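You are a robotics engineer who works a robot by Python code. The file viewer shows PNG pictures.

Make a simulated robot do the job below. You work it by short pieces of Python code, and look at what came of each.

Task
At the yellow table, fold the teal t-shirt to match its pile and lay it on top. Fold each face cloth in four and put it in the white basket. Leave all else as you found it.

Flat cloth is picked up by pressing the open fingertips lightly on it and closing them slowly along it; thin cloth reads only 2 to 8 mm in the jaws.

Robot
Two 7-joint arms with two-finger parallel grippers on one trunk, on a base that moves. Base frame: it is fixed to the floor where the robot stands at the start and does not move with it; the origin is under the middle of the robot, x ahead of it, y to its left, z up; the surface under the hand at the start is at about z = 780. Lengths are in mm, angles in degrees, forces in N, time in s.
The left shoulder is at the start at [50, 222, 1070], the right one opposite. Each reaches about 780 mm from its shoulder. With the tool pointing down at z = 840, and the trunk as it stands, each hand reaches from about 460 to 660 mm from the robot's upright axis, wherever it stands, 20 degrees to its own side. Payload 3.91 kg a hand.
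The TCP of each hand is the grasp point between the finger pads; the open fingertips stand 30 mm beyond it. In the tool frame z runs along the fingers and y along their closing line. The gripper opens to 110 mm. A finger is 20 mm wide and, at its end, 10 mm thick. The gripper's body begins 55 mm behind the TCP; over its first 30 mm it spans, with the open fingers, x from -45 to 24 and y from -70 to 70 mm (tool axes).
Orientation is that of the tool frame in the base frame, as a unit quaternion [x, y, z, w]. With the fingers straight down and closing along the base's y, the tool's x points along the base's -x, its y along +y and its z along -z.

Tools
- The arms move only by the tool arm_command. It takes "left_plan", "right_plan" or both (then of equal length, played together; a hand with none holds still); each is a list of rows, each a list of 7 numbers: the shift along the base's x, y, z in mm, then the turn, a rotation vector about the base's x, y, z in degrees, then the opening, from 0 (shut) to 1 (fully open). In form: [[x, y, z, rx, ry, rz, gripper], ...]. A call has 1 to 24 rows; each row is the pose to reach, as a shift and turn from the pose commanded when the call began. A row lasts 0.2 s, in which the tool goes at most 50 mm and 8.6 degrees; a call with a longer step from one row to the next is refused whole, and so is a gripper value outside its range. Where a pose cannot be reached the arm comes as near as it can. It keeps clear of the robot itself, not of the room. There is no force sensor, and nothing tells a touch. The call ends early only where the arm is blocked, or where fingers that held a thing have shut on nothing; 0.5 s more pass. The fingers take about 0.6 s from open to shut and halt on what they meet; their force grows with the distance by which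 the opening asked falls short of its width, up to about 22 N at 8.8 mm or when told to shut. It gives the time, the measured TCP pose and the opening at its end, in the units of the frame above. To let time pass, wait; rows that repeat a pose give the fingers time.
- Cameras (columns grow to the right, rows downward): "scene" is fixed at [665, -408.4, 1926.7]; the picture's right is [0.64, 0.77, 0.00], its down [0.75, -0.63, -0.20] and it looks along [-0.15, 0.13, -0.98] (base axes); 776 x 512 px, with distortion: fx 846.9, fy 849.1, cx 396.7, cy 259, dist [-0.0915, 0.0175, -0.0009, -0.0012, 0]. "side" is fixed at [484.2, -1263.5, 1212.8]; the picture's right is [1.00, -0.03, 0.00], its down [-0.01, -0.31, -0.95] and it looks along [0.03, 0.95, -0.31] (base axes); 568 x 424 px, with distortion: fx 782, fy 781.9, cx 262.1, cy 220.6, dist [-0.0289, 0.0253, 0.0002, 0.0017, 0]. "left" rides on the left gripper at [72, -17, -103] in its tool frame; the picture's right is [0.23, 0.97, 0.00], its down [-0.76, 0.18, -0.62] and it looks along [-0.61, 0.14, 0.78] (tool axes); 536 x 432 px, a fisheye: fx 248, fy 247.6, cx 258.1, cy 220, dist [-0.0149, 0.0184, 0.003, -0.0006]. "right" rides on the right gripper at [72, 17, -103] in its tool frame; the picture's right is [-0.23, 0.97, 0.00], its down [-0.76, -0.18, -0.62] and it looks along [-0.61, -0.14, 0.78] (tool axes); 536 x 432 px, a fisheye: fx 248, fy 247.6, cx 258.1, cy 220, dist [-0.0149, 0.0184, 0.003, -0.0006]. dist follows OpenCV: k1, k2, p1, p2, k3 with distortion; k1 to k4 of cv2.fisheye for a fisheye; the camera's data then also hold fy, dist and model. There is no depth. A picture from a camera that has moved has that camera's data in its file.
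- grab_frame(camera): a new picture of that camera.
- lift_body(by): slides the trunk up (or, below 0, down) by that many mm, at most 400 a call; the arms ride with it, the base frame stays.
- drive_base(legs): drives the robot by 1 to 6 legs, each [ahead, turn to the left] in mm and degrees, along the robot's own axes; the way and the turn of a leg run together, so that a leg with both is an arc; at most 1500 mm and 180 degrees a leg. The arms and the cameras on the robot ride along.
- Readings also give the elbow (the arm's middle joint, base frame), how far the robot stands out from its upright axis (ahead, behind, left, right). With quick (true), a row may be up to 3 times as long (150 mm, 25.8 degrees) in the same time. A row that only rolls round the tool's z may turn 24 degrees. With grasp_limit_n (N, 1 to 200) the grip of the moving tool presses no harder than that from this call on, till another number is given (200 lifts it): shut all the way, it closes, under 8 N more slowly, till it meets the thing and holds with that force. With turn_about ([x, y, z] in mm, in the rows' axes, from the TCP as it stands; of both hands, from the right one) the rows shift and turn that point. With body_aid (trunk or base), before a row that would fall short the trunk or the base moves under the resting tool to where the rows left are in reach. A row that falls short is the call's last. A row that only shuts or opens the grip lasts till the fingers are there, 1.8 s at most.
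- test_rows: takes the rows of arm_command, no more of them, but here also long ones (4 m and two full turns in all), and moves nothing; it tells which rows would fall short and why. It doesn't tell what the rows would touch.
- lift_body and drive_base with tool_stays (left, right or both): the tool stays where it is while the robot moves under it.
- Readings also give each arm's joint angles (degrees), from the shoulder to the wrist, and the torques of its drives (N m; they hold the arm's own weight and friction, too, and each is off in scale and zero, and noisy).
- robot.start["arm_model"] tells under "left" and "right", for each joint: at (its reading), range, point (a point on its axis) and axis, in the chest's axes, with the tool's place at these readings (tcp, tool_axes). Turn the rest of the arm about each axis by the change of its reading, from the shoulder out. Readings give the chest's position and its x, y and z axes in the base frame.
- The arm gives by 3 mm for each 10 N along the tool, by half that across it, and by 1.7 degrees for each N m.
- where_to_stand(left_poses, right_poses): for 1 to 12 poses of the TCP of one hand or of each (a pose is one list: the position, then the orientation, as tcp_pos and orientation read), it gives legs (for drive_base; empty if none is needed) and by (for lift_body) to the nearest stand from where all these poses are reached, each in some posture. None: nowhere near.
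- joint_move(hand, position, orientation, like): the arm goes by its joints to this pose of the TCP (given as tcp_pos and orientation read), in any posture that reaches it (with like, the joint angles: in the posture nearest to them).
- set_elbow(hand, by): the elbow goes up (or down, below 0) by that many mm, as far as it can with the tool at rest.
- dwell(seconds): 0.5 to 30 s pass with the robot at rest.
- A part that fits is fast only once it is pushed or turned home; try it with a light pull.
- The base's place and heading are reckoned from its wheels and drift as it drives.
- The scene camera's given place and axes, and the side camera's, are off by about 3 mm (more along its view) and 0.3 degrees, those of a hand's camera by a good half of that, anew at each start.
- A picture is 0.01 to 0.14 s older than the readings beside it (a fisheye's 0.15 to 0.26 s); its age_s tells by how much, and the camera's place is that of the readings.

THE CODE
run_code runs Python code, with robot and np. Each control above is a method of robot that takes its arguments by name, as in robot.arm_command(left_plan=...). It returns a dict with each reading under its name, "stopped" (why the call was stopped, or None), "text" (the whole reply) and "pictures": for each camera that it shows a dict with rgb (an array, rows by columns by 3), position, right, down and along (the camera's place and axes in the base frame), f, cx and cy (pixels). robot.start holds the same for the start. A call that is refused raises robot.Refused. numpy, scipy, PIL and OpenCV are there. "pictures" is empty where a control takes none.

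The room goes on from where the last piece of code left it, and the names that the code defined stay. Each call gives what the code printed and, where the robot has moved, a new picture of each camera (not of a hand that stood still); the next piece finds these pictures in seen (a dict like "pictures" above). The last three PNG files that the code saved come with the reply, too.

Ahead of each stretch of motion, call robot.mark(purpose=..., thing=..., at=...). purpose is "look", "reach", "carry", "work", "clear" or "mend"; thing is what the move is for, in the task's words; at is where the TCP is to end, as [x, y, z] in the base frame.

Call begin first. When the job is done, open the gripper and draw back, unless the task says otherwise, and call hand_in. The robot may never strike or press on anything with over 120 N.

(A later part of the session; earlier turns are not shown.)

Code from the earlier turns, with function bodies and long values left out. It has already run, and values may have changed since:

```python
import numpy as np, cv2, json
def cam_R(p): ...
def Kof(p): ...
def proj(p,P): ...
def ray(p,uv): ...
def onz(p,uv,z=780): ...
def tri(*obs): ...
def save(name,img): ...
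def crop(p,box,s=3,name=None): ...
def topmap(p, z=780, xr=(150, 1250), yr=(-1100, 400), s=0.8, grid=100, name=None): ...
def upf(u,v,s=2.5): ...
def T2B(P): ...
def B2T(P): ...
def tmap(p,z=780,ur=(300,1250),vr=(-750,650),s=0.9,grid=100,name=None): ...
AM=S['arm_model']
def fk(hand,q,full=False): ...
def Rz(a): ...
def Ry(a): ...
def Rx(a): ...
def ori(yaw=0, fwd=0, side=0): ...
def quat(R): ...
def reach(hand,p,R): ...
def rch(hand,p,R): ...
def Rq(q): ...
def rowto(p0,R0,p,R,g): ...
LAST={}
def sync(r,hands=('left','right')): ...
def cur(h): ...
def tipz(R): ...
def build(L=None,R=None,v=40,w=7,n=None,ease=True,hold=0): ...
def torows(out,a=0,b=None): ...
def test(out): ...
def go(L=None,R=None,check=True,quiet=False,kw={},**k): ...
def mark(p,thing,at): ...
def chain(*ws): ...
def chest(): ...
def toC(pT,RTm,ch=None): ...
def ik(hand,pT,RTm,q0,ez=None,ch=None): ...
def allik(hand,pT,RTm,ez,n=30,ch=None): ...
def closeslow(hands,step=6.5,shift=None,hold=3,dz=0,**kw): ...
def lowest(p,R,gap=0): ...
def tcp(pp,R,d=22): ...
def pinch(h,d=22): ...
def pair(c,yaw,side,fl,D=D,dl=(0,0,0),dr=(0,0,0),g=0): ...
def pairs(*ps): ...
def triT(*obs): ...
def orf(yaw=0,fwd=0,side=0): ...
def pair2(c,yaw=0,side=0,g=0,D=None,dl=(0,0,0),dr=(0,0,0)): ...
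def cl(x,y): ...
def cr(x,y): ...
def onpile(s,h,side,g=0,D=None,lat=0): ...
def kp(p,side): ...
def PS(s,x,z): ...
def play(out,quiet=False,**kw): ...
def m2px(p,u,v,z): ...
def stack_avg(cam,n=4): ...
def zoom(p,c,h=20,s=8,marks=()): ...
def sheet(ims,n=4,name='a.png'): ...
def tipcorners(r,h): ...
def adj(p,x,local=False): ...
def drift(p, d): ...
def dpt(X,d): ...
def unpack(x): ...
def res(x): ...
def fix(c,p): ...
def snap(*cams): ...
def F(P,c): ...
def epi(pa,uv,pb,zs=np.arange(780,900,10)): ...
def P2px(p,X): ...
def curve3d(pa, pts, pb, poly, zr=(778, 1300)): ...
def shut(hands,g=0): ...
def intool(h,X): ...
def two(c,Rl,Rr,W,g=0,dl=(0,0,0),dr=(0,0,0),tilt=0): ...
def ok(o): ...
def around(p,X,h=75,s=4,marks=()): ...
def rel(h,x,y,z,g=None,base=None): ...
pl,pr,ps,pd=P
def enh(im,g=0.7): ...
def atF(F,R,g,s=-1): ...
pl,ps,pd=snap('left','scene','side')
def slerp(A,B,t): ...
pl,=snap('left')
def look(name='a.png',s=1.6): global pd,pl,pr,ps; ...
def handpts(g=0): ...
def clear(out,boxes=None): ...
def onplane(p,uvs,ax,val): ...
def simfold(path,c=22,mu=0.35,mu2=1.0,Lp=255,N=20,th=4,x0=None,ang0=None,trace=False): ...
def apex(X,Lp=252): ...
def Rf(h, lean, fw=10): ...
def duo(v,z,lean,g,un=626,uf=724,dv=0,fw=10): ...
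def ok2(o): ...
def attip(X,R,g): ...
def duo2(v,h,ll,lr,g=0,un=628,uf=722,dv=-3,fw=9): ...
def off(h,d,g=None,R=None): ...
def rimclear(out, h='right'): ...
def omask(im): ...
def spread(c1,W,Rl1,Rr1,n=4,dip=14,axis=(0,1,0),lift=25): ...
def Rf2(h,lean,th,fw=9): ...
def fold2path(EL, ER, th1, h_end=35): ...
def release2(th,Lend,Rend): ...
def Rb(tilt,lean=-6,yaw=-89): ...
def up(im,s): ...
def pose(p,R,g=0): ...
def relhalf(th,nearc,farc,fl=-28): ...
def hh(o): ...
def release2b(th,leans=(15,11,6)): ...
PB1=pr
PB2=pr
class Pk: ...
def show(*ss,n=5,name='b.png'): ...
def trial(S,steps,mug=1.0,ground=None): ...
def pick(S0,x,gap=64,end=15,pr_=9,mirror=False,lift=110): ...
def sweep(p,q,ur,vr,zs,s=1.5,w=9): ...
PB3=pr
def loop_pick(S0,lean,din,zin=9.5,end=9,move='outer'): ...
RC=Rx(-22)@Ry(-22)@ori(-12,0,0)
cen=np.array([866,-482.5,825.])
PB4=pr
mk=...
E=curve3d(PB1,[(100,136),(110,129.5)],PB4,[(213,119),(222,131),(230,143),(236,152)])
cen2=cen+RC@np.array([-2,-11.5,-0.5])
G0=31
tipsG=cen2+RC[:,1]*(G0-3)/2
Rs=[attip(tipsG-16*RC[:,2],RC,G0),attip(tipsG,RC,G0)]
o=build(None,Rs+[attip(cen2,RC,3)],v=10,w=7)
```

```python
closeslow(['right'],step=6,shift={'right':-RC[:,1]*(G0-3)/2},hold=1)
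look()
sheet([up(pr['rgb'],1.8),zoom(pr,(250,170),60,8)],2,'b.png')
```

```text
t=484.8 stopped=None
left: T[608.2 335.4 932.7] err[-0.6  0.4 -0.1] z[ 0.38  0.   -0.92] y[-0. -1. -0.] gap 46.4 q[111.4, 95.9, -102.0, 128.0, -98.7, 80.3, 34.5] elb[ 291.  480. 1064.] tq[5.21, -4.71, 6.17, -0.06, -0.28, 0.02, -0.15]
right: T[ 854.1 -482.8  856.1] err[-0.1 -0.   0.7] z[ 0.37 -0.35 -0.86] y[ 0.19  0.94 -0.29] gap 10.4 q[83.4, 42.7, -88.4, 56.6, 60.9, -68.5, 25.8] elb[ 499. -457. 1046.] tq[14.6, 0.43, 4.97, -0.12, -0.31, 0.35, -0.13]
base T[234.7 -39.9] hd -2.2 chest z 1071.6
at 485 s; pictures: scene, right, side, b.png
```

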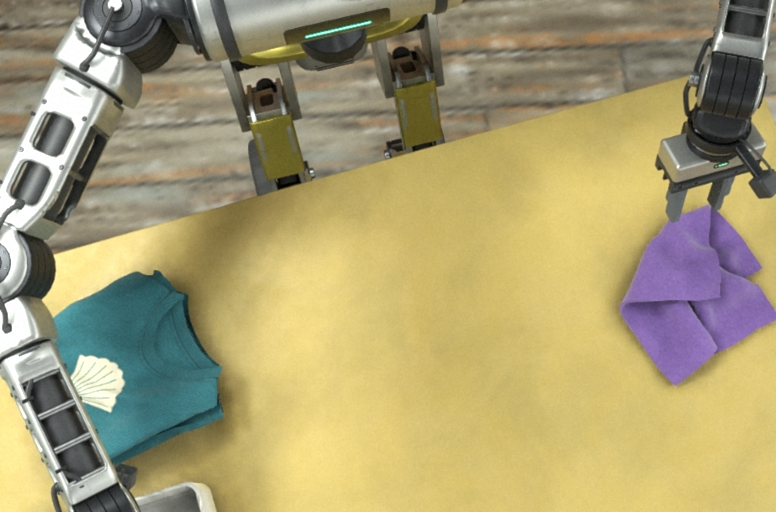

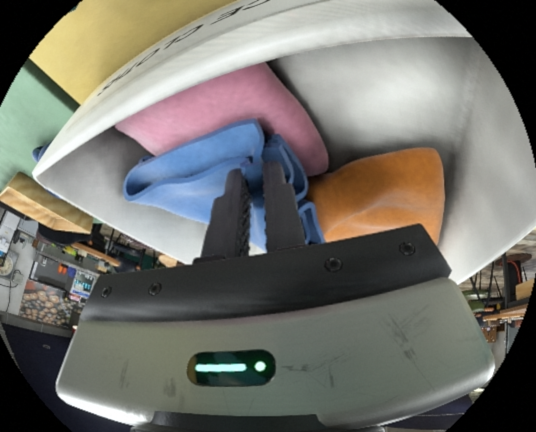

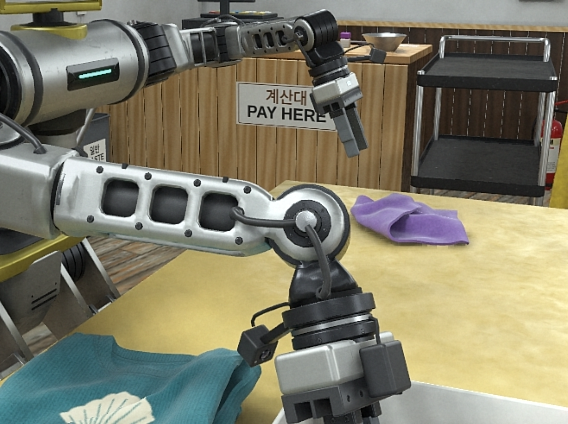

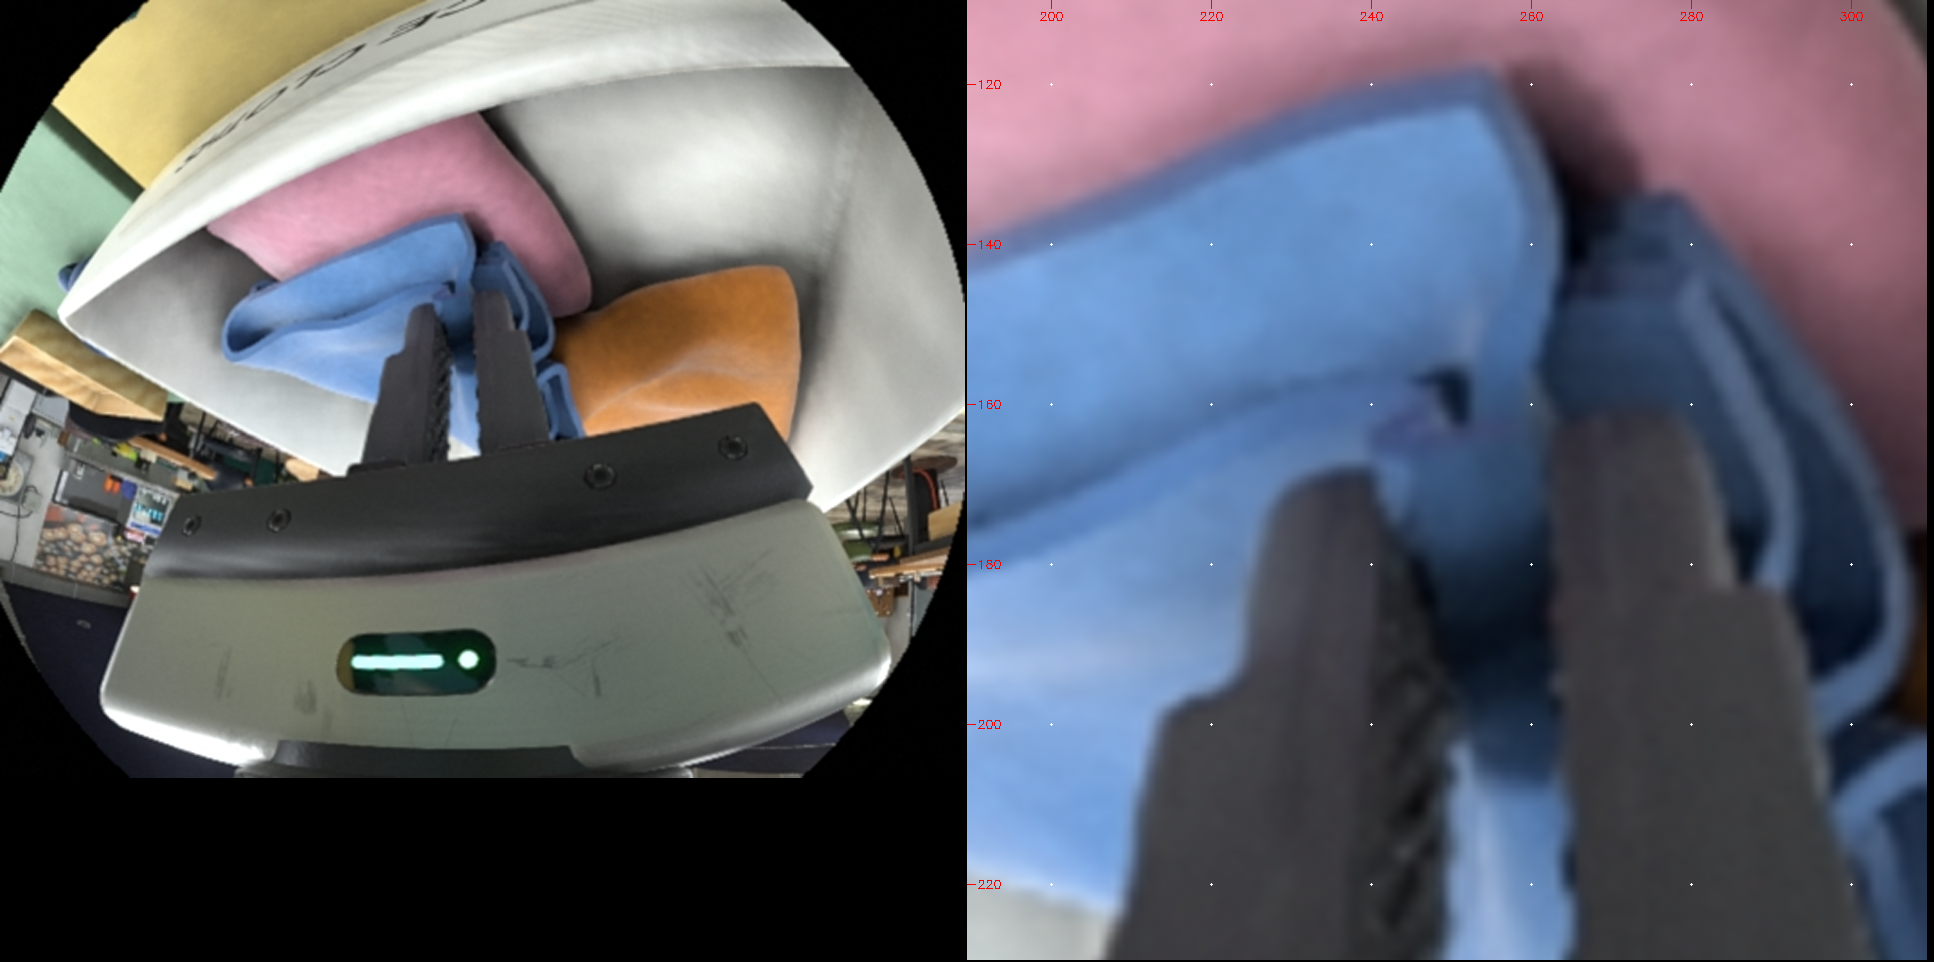

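```python
Rs=[off('right',(0,0,10)),off('right',(2,-4,45))]
mark('mend','blue face cloth',tuple(Rs[-1][0]))
go(None,Rs,v=12,w=7)
look()
sheet([up(pr['rgb'],1.8),zoom(pr,(250,160),80,6)],2,'b.png')
```

```text
6 rows: every row is in reach
t=486.2 stopped=None
left: T[608.2 335.3 932.6] err[-0.5  0.3 -0.2] z[ 0.38  0.   -0.92] y[-0. -1. -0.] gap 46.4 q[111.4, 95.9, -102.0, 128.0, -98.7, 80.3, 34.5] elb[ 291.  480. 1064.] tq[5.27, -4.11, 6.17, -0.1, -0.24, 0.02, -0.13]
right: T[ 855.9 -487.7  900.5] err[-0.3 -0.9  0.1] z[ 0.37 -0.35 -0.86] y[ 0.19  0.94 -0.29] gap 10.4 q[87.4, 42.9, -86.4, 56.1, 61.9, -73.1, 22.4] elb[ 499. -458. 1062.] tq[15.35, -0.29, 4.94, 0.15, -0.36, 0.27, -0.1]
base T[234.7 -39.9] hd -2.2 chest z 1071.6
at 486 s; pictures: scene, right, side, b.png
```

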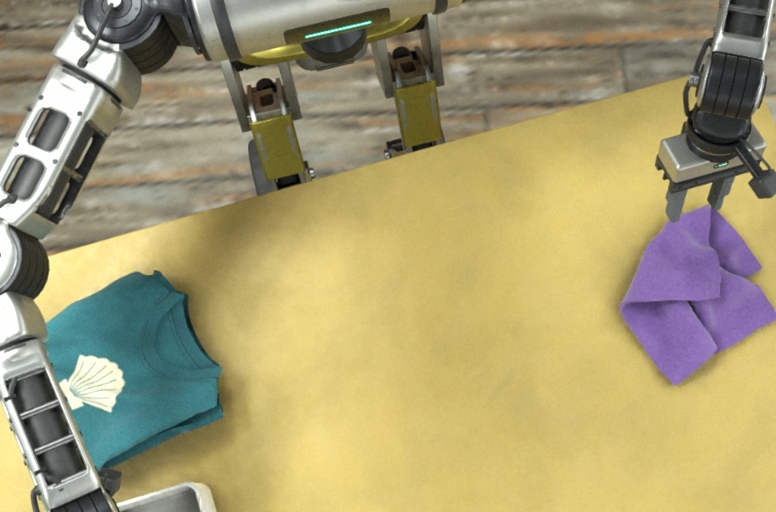

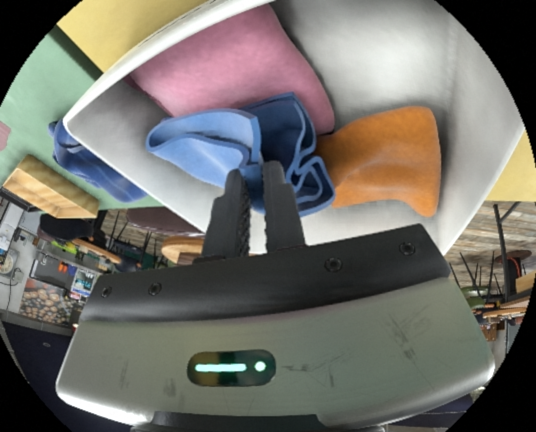

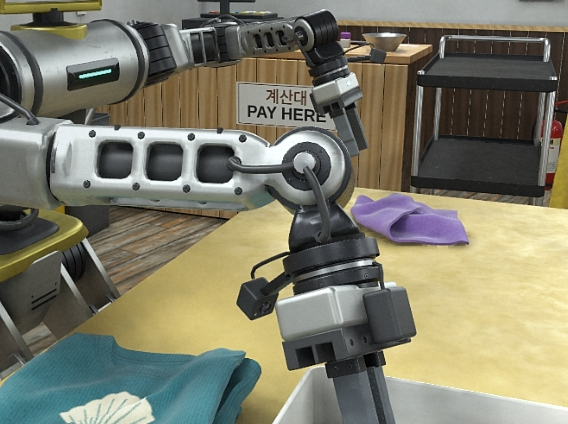

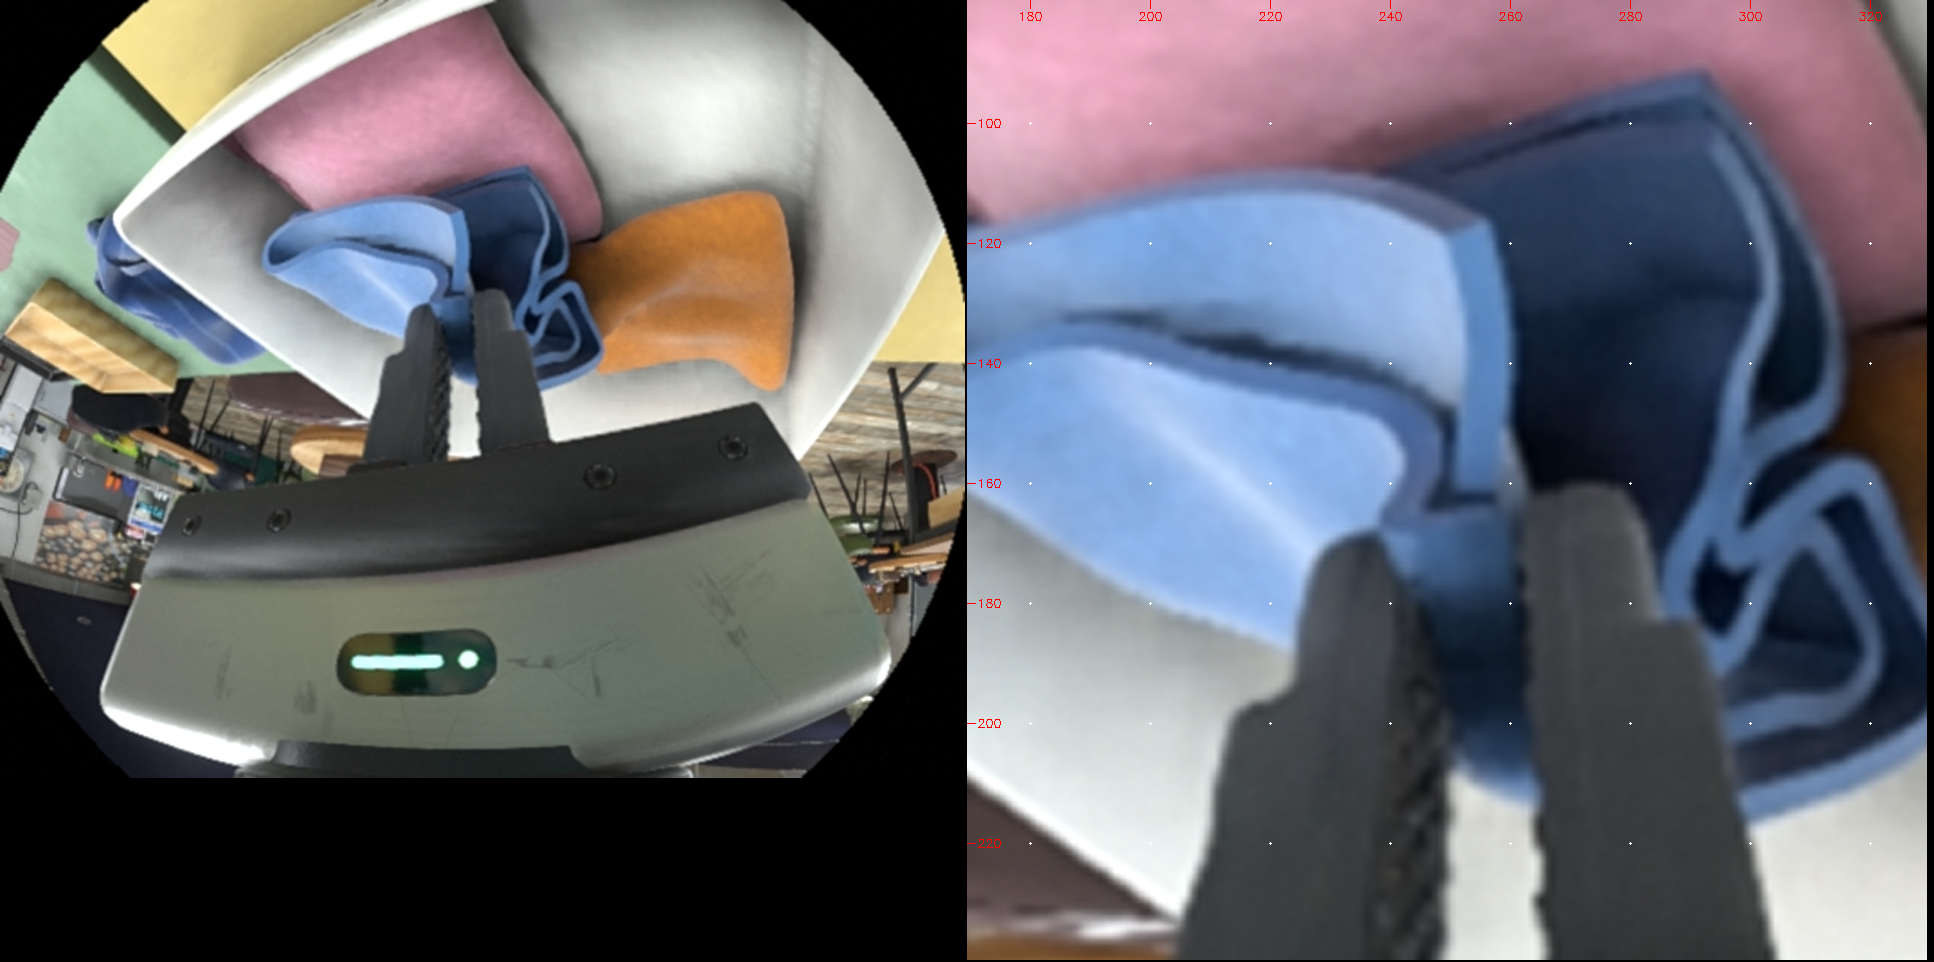

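```python
qL=np.array(LAST['left_joint angles']); qR=np.array(LAST['right_joint angles']); rg=np.array(AM['left']['range'])
def marg(q): return np.minimum(q-rg[:,0],rg[:,1]-q).min()
P0=np.array([660,-10,1150.]); res_=[]
qR0=np.array([110,28,-80,90,95,-95,100.])
for yaw in (-20,-40,-60,-80):
  for fwd in (0,-20,-40):
    for side in (0,20,40):
        Rr=ori(yaw,fwd,side); q,e,el=ik('right',tcp(P0,Rr),Rr,qR0,1120)
        if e>1.5: continue
        B_=P0+Rr[:,0]*30
        for sg in (1,-1):
            z=-Rr[:,0]; x=sg*Rr[:,2]; Rl=np.c_[x,np.cross(z,x),z]
            q0=np.array([110,80,-100,110,-90,50,0 if sg<0 else -140.]); q2,e2,el2=ik('left',tcp(B_,Rl),Rl,q0,1100)
            if e2<1.5: res_.append((min(marg(q),marg(q2)),yaw,fwd,side,sg,q.round().tolist(),q2.round().tolist(),el.round().tolist(),el2.round().tolist()))
for r_ in sorted(res_,reverse=True)[:14]: print(round(r_[0]),*r_[1:])
```

```text
at 486 s; pictures: none, as the robot has not moved
```

```python
for P0 in (np.array([660,-10,1150.]),np.array([640,-60,1120.])):
  print(P0)
  for yaw,fwd,side in [(0,0,0),(-30,0,0),(-30,-20,0),(-45,0,25),(-60,0,30),(-60,-20,30),(-80,0,30),(-30,20,20)]:
        Rr=ori(yaw,fwd,side); q,e,el=ik('right',tcp(P0,Rr),Rr,qR0)
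        B_=P0+Rr[:,0]*30; out=[yaw,fwd,side,round(e,1),q.round().astype(int).tolist()]
        for sg in (1,-1):
            z=-Rr[:,0]; x=sg*Rr[:,2]; Rl=np.c_[x,np.cross(z,x),z]
            q0=np.array([110,80,-100,110,-90,50,0 if sg<0 else -140.]); q2,e2,el2=ik('left',tcp(B_,Rl),Rl,q0); out+=[round(e2,1),q2.round().astype(int).tolist()]
        print(*out)
```

```text
[ 660.  -10. 1150.]
0 0 0 0.0 [124, -4, -82, 52, 115, -114, 61] 0.0 [128, 17, -96, 139, -139, 114, -65] 0.0 [128, 17, -96, 139, -139, 114, 114]
-30 0 0 0.0 [124, -4, -82, 52, 115, -114, 91] 28.5 [81, 41, -51, 143, -148, 79, -116] 28.5 [81, 41, -51, 143, -148, 79, 64]
-30 -20 0 0.0 [127, -7, -105, 35, 148, -114, 80] 0.0 [128, 50, -85, 138, -115, 66, -104] 0.0 [124, 49, -81, 138, -115, 68, 75]
-45 0 25 0.0 [118, 14, -73, 84, 104, -93, 120] 7.1 [62, 52, -35, 143, -134, 53, -158] 7.1 [61, 51, -34, 143, -134, 53, 21]
-60 0 30 0.0 [120, 14, -74, 90, 98, -92, 139] 0.0 [110, 71, -93, 135, -117, 9, -167] 0.0 [102, 71, -84, 135, -112, 12, 7]
-60 -20 30 0.0 [112, 22, -69, 90, 107, -82, 130] 0.0 [123, 63, -88, 134, -100, 39, -168] 0.0 [120, 63, -86, 134, -100, 40, 12]
-80 0 30 0.0 [124, 9, -78, 88, 95, -97, 159] 0.0 [134, 62, -127, 117, -153, -31, -130] 0.0 [67, 60, -46, 117, -43, 36, -71]
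-30 20 20 0.0 [123, 9, -76, 86, 96, -98, 112] 26.8 [30, 28, -24, 143, -163, 41, -171] 25.5 [50, 49, -50, 143, -14, -42, -126]
[ 640.  -60. 1120.]
0 0 0 0.0 [116, 9, -75, 74, 112, -114, 71] 0.0 [135, 0, -101, 133, -131, 114, -51] 0.0 [135, 0, -101, 133, -131, 114, 129]
-30 0 0 0.0 [117, 9, -76, 74, 113, -113, 100] 30.2 [90, 28, -72, 143, -163, 91, -101] 30.2 [90, 28, -72, 143, -163, 91, 79]
-30 -20 0 0.0 [114, 10, -78, 62, 127, -114, 95] 0.0 [124, 37, -85, 140, -123, 74, -91] 0.0 [119, 36, -80, 140, -124, 78, 87]
-45 0 25 0.0 [115, 25, -73, 99, 104, -92, 123] 22.5 [55, 32, -37, 143, -146, 65, -164] 22.5 [54, 32, -37, 143, -146, 66, 16]
-60 0 30 0.0 [117, 26, -74, 105, 98, -91, 142] 0.0 [88, 61, -75, 140, -148, 24, -144] 0.0 [147, 50, -139, 140, -40, -27, -55]
-60 -20 30 0.0 [109, 33, -69, 103, 108, -80, 130] 0.0 [119, 53, -88, 139, -121, 44, -146] 0.0 [113, 53, -82, 139, -120, 47, 32]
-80 0 30 0.0 [121, 20, -78, 103, 95, -96, 163] 0.0 [124, 58, -119, 124, -140, -20, -147] 0.0 [67, 56, -53, 123, -56, 26, -62]
-30 20 20 0.0 [120, 20, -76, 102, 96, -97, 116] 46.6 [31, 26, -32, 143, -163, 43, -171] 21.9 [27, 21, -44, 143, -17, -44, -158]
at 486 s; pictures: none, as the robot has not moved
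```

```python
RH=ori(-60,-20,30); PH=np.array([685,-15,1150.])
z=-RH[:,0]; x=-RH[:,2]; RLH=np.c_[x,np.cross(z,x),z]
R1=Rx(-12)@ori(-12,26,0); R2=ori(-22,24,0); R3=slerp(R2,RH,.5)
Rs=[pose((858,-502,990),slerp(RC,R1,.5)),pose((828,-497,1110),R1),pose((785,-440,1188),R2),pose((725,-235,1185),R3),pose(PH,RH)]
Lpre=attip(PH+RH[:,0]*(38+70),RLH,34); L0=cur('left')
Ls=[(L0[0],L0[1],46),(L0[0],L0[1],46),(L0[0]+[-2,-8,25],slerp(L0[1],RLH,.08),44),(np.array([585,235,1090.]),slerp(L0[1],RLH,.55),40),Lpre]
o=build(None,Rs[:2],v=24,w=6); print(ok2(o),rimclear(o))
o=build(Ls,Rs,v=44,w=7); print(len(o['left']),ok2({k:v[:24] for k,v in o.items()}),hh(o),clear(o))
print(ik('left',Lpre[0],RLH,np.array([120,63,-86,134,-100,40,12.])))
```

```text
(True, '12 rows: every row is in reach') 73
22 (True, '22 rows: every row is in reach') 99 {'left': {'tipz': 901, 'bodyz': 967, 'pile': 458, 'basket': 520}, 'right': {'tipz': 888, 'bodyz': 938, 'pile': 92, 'basket': 16}}
(array([123.09516313,  75.59426207, -79.77181463, 134.31749864,
       -79.64434206,  44.16746541,  -5.20878742]), np.float64(0.00010198249507645333), array([ 375.0005018 ,  462.5816948 , 1125.34411892]))
at 486 s; pictures: scene, side
```

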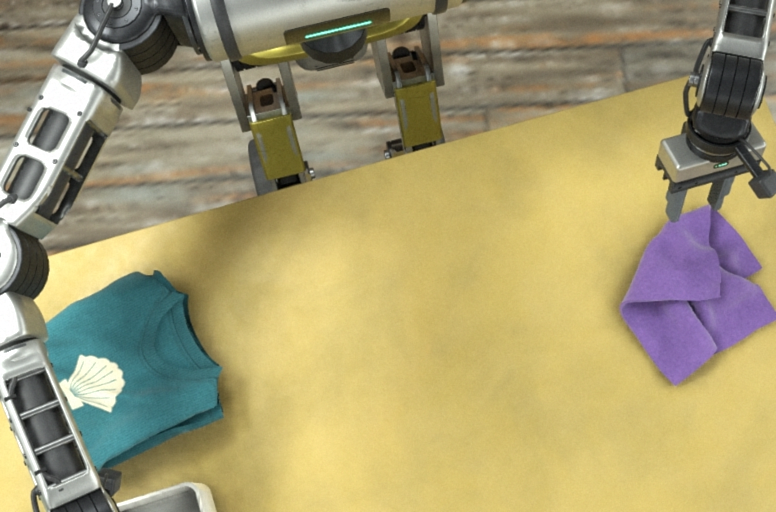

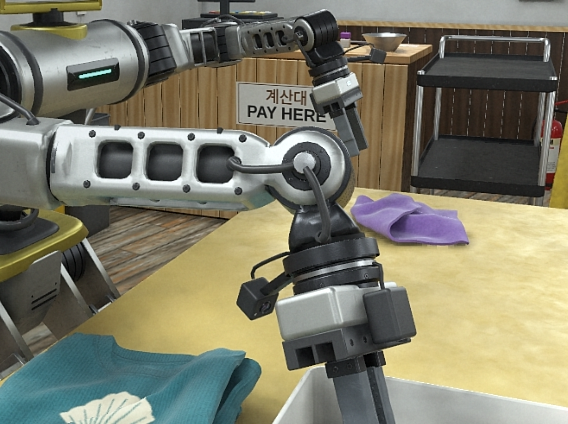

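```python
mark('mend','blue face cloth',tuple(Rs[1][0]))
go(None,Rs[:2],v=24,w=6)
look()
sheet([up(pr['rgb'],1.8),up(pd['rgb'],1.6)],2,'b.png')
```

```text
12 rows: every row is in reach
t=488.9 stopped=None
left: T[608.2 335.3 932.8] err[-0.5  0.3 -0. ] z[ 0.38  0.   -0.92] y[-0. -1. -0.] gap 46.4 q[111.5, 95.9, -101.9, 128.0, -98.6, 80.4, 34.5] elb[ 291.  480. 1063.] tq[5.49, -4.96, 6.28, -0.2, -0.25, 0.01, -0.18]
right: T[ 818.2 -491.1 1128.8] err[-0.4 -0.2 -0.1] z[ 0.43 -0.27 -0.86] y[ 0.2   0.96 -0.2 ] gap 10.1 q[111.0, 42.9, -80.8, 52.7, 68.5, -93.9, 12.2] elb[ 483. -458. 1157.] tq[14.11, -2.13, 4.18, 0.69, -0.38, 0.43, -0.03]
base T[234.7 -39.9] hd -2.2 chest z 1071.2
at 489 s; pictures: scene, right, side, b.png
```

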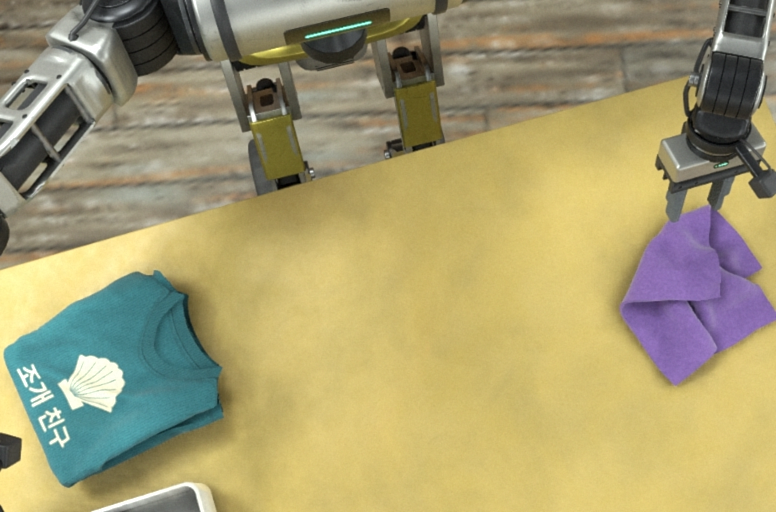

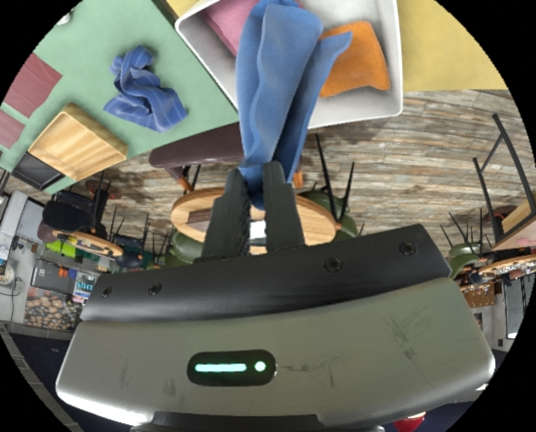

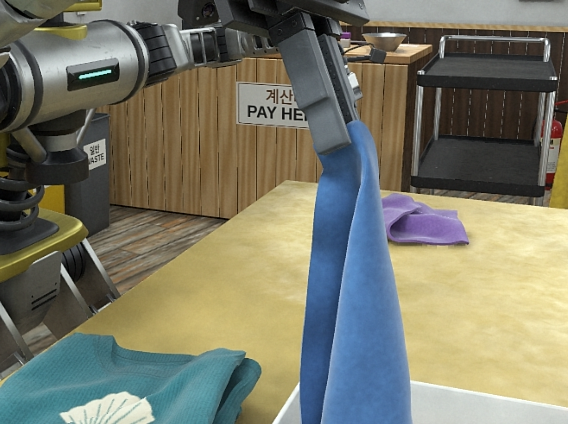

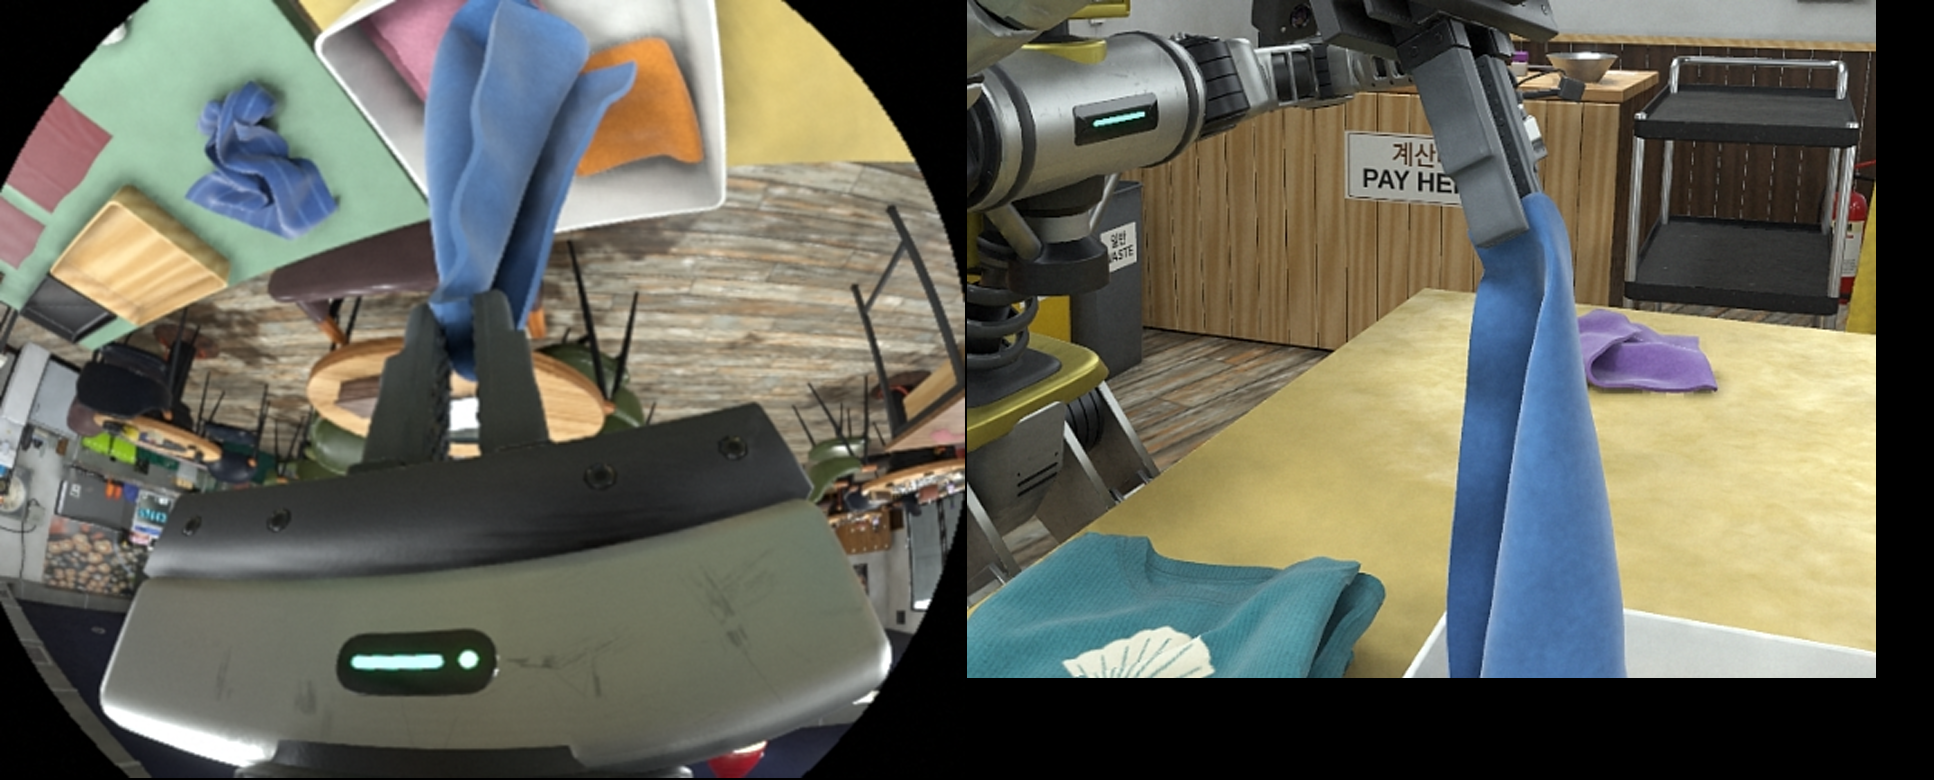

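```python
Ra=Ry(-48)@ori(35,0,0); Rb_=Ry(-50)@ori(65,0,0); Rc=Rx(10)@Ry(-42)@ori(90,0,0)
Rs=[pose((835,-490,1205),slerp(cur('right')[1],Ra,.6)),pose((830,-440,1262),Ra),pose((790,-285,1255),Rb_),pose((690,-120,1180),Rc)]
RLw=ori(135,-62,0); L0=cur('left'); Lw=attip((600,75,975),RLw,36)
Ls=[(L0[0],L0[1],46),(L0[0]+[0,-10,10],slerp(L0[1],RLw,.05),46),(np.array([595,240,985.]),slerp(L0[1],RLw,.5),40),Lw]
o=build(Ls,Rs,v=34,w=6.5); print(len(o['left']),ok2(o),hh(o),clear(o))
q=np.array(LAST['right_joint angles'])
for p,R,_ in Rs: q,e,el=ik('right',p,R,q); print(q.round(),round(e,1),el.round())
print(ik('left',Lw[0],RLw,np.array([110,80,-100,130,-100,40,12.])))
```

```text
20 (False, '20 rows: left hand would fall short: row 15, 16, 17, 18, 19, 20 (row 15: joint 4 at its end (1 is at the shoulder); short by 22.0 mm and 5.0 degrees; the last pose is in ') 199 {'left': {'tipz': 901, 'bodyz': 967, 'pile': 360, 'basket': 449}, 'right': {'tipz': 1107, 'bodyz': 1160, 'pile': 266, 'basket': 235}}
[118.  42. -76.  48.  73. -88. -16.] 0.0 [ 470. -455. 1186.]
[122.  41. -72.  49.  77. -87. -29.] 0.0 [ 467. -449. 1202.]
[122.  39. -74.  79.  77. -91. -28.] 0.0 [ 471. -441. 1205.]
[121.  30. -73. 103.  86. -94. -14.] 0.0 [ 495. -404. 1213.]
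(array([  57.95181858,   81.75615669,  -52.32913787,  143.        ,
       -101.08656961,   38.31037602,   18.79111864]), np.float64(36.02543913522129), array([ 355.02990798,  472.22006477, 1050.61962727]))
at 492 s; pictures: scene, side
```

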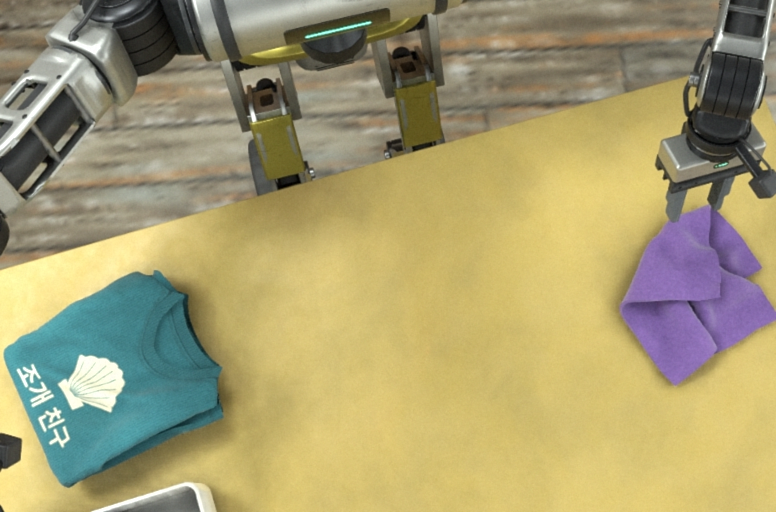

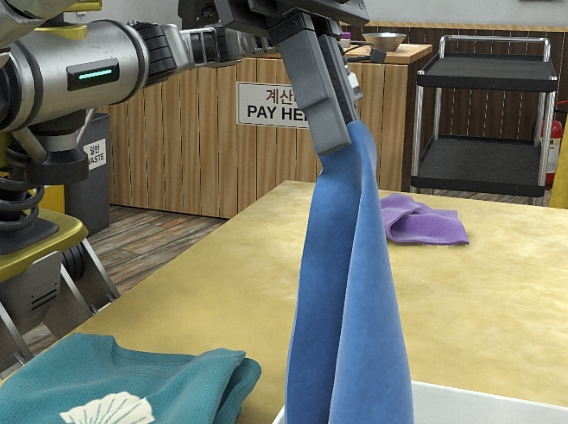

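```python
RLw=ori(122,-60,0); Lw=attip((655,45,965),RLw,36)
Ls=[(L0[0],L0[1],46),(L0[0]+[3,-10,8],slerp(L0[1],RLw,.05),46),(np.array([625,225,975.]),slerp(L0[1],RLw,.5),40),Lw]
o=build(Ls,Rs,v=34,w=6.5); r_=ok2(o); print(len(o['left']),r_,hh(o),clear(o))
if r_[0]:
    mark('mend','blue face cloth',tuple(Rs[-1][0]))
    go(Ls,Rs,v=34,w=6.5)
    look()
    sheet([up(pr['rgb'],1.7),up(pl['rgb'],1.7)],2,'b.png')
```

```text
20 (True, '20 rows: every row is in reach') 179 {'left': {'tipz': 901, 'bodyz': 967, 'pile': 332, 'basket': 405}, 'right': {'tipz': 1107, 'bodyz': 1160, 'pile': 266, 'basket': 235}}
20 rows: every row is in reach
t=498.8 stopped=None
left: T[641.4  67.3 980.2] err[0.2 0.3 0.2] z[ 0.46 -0.74 -0.5 ] y[-0.85 -0.53 -0.  ] gap 37.4 q[106.9, 71.7, -107.8, 134.0, -98.2, 25.4, 12.3] elb[ 407.  455. 1098.] tq[8.34, -1.78, 6.19, 0.21, -0.06, -0.46, -0.11]
right: T[ 674.6 -123.1 1195.9] err[-0.7 -0.3 -0.2] z[ 0.67  0.13 -0.73] y[-0.74  0.11 -0.66] gap 9.6 q[120.4, 30.3, -72.6, 102.8, 85.3, -95.0, -14.3] elb[ 496. -404. 1212.] tq[10.33, 0.19, 5.23, -2.67, -0.63, 0.5, -0.12]
base T[234.7 -39.9] hd -2.2 chest z 1071.6
at 499 s; pictures: scene, right, left, side, b.png
```

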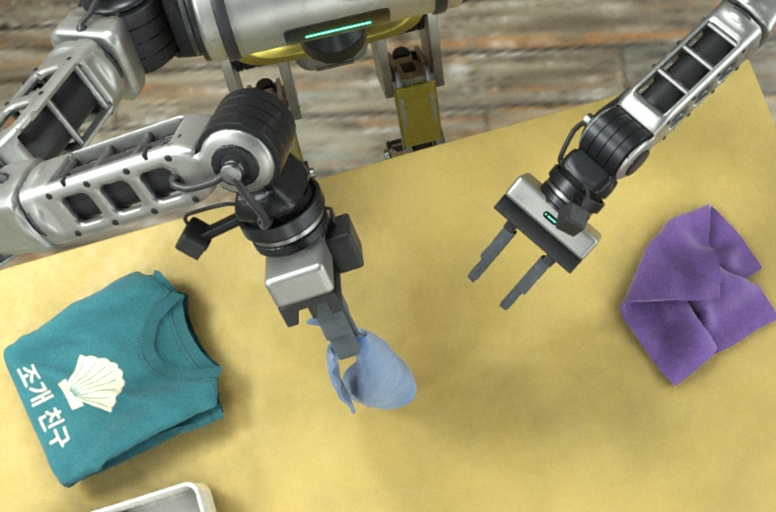

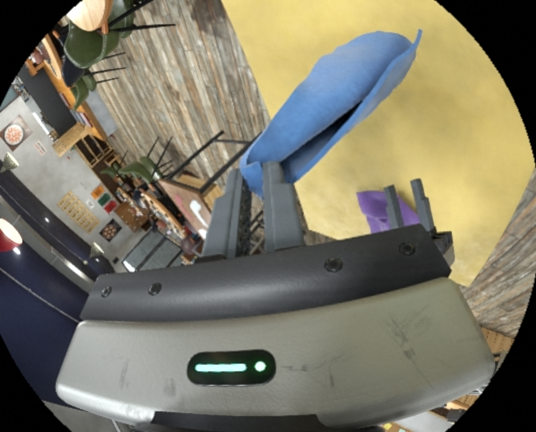

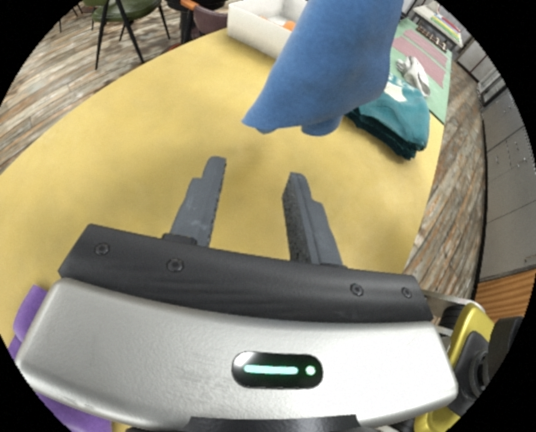

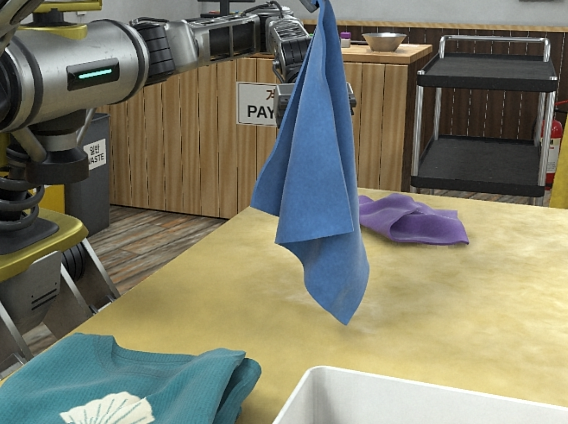

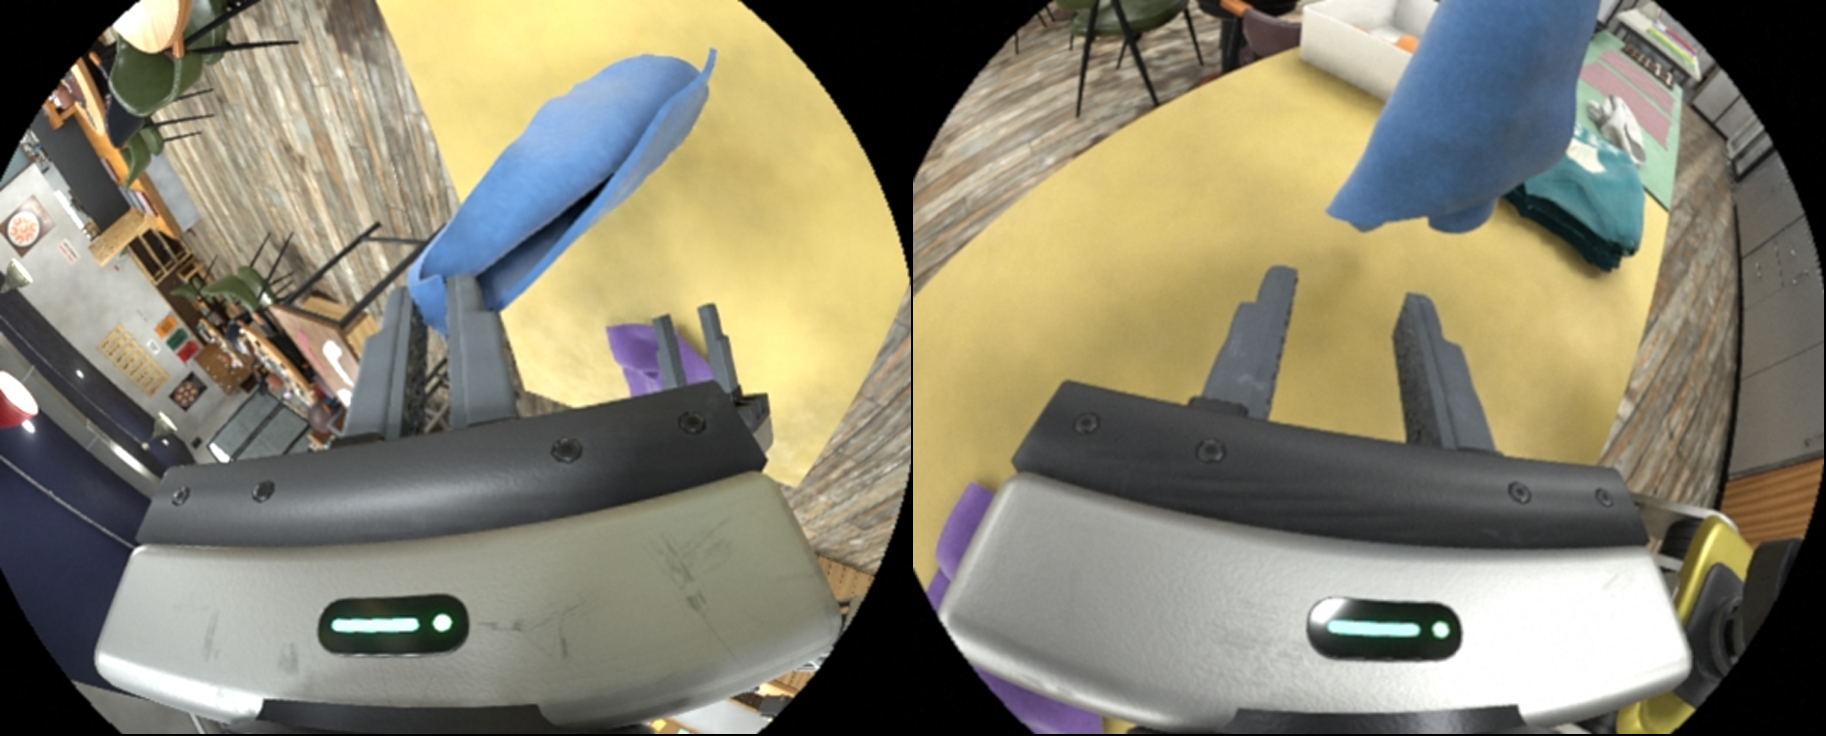

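```python
import time; time.sleep(1.5)
look()
sheet([zoom(pd,(310,220),110,4),zoom(ps,(360,360),73,6),zoom(pr,(330,130),110,4),zoom(pl,(310,90),110,4)],2,'b.png')
sheet([zoom(pd,(320,50),55,8),zoom(pr,(255,175),40,11)],2,'a.png')
```

```text
at 502 s; pictures: b.png, a.png
```

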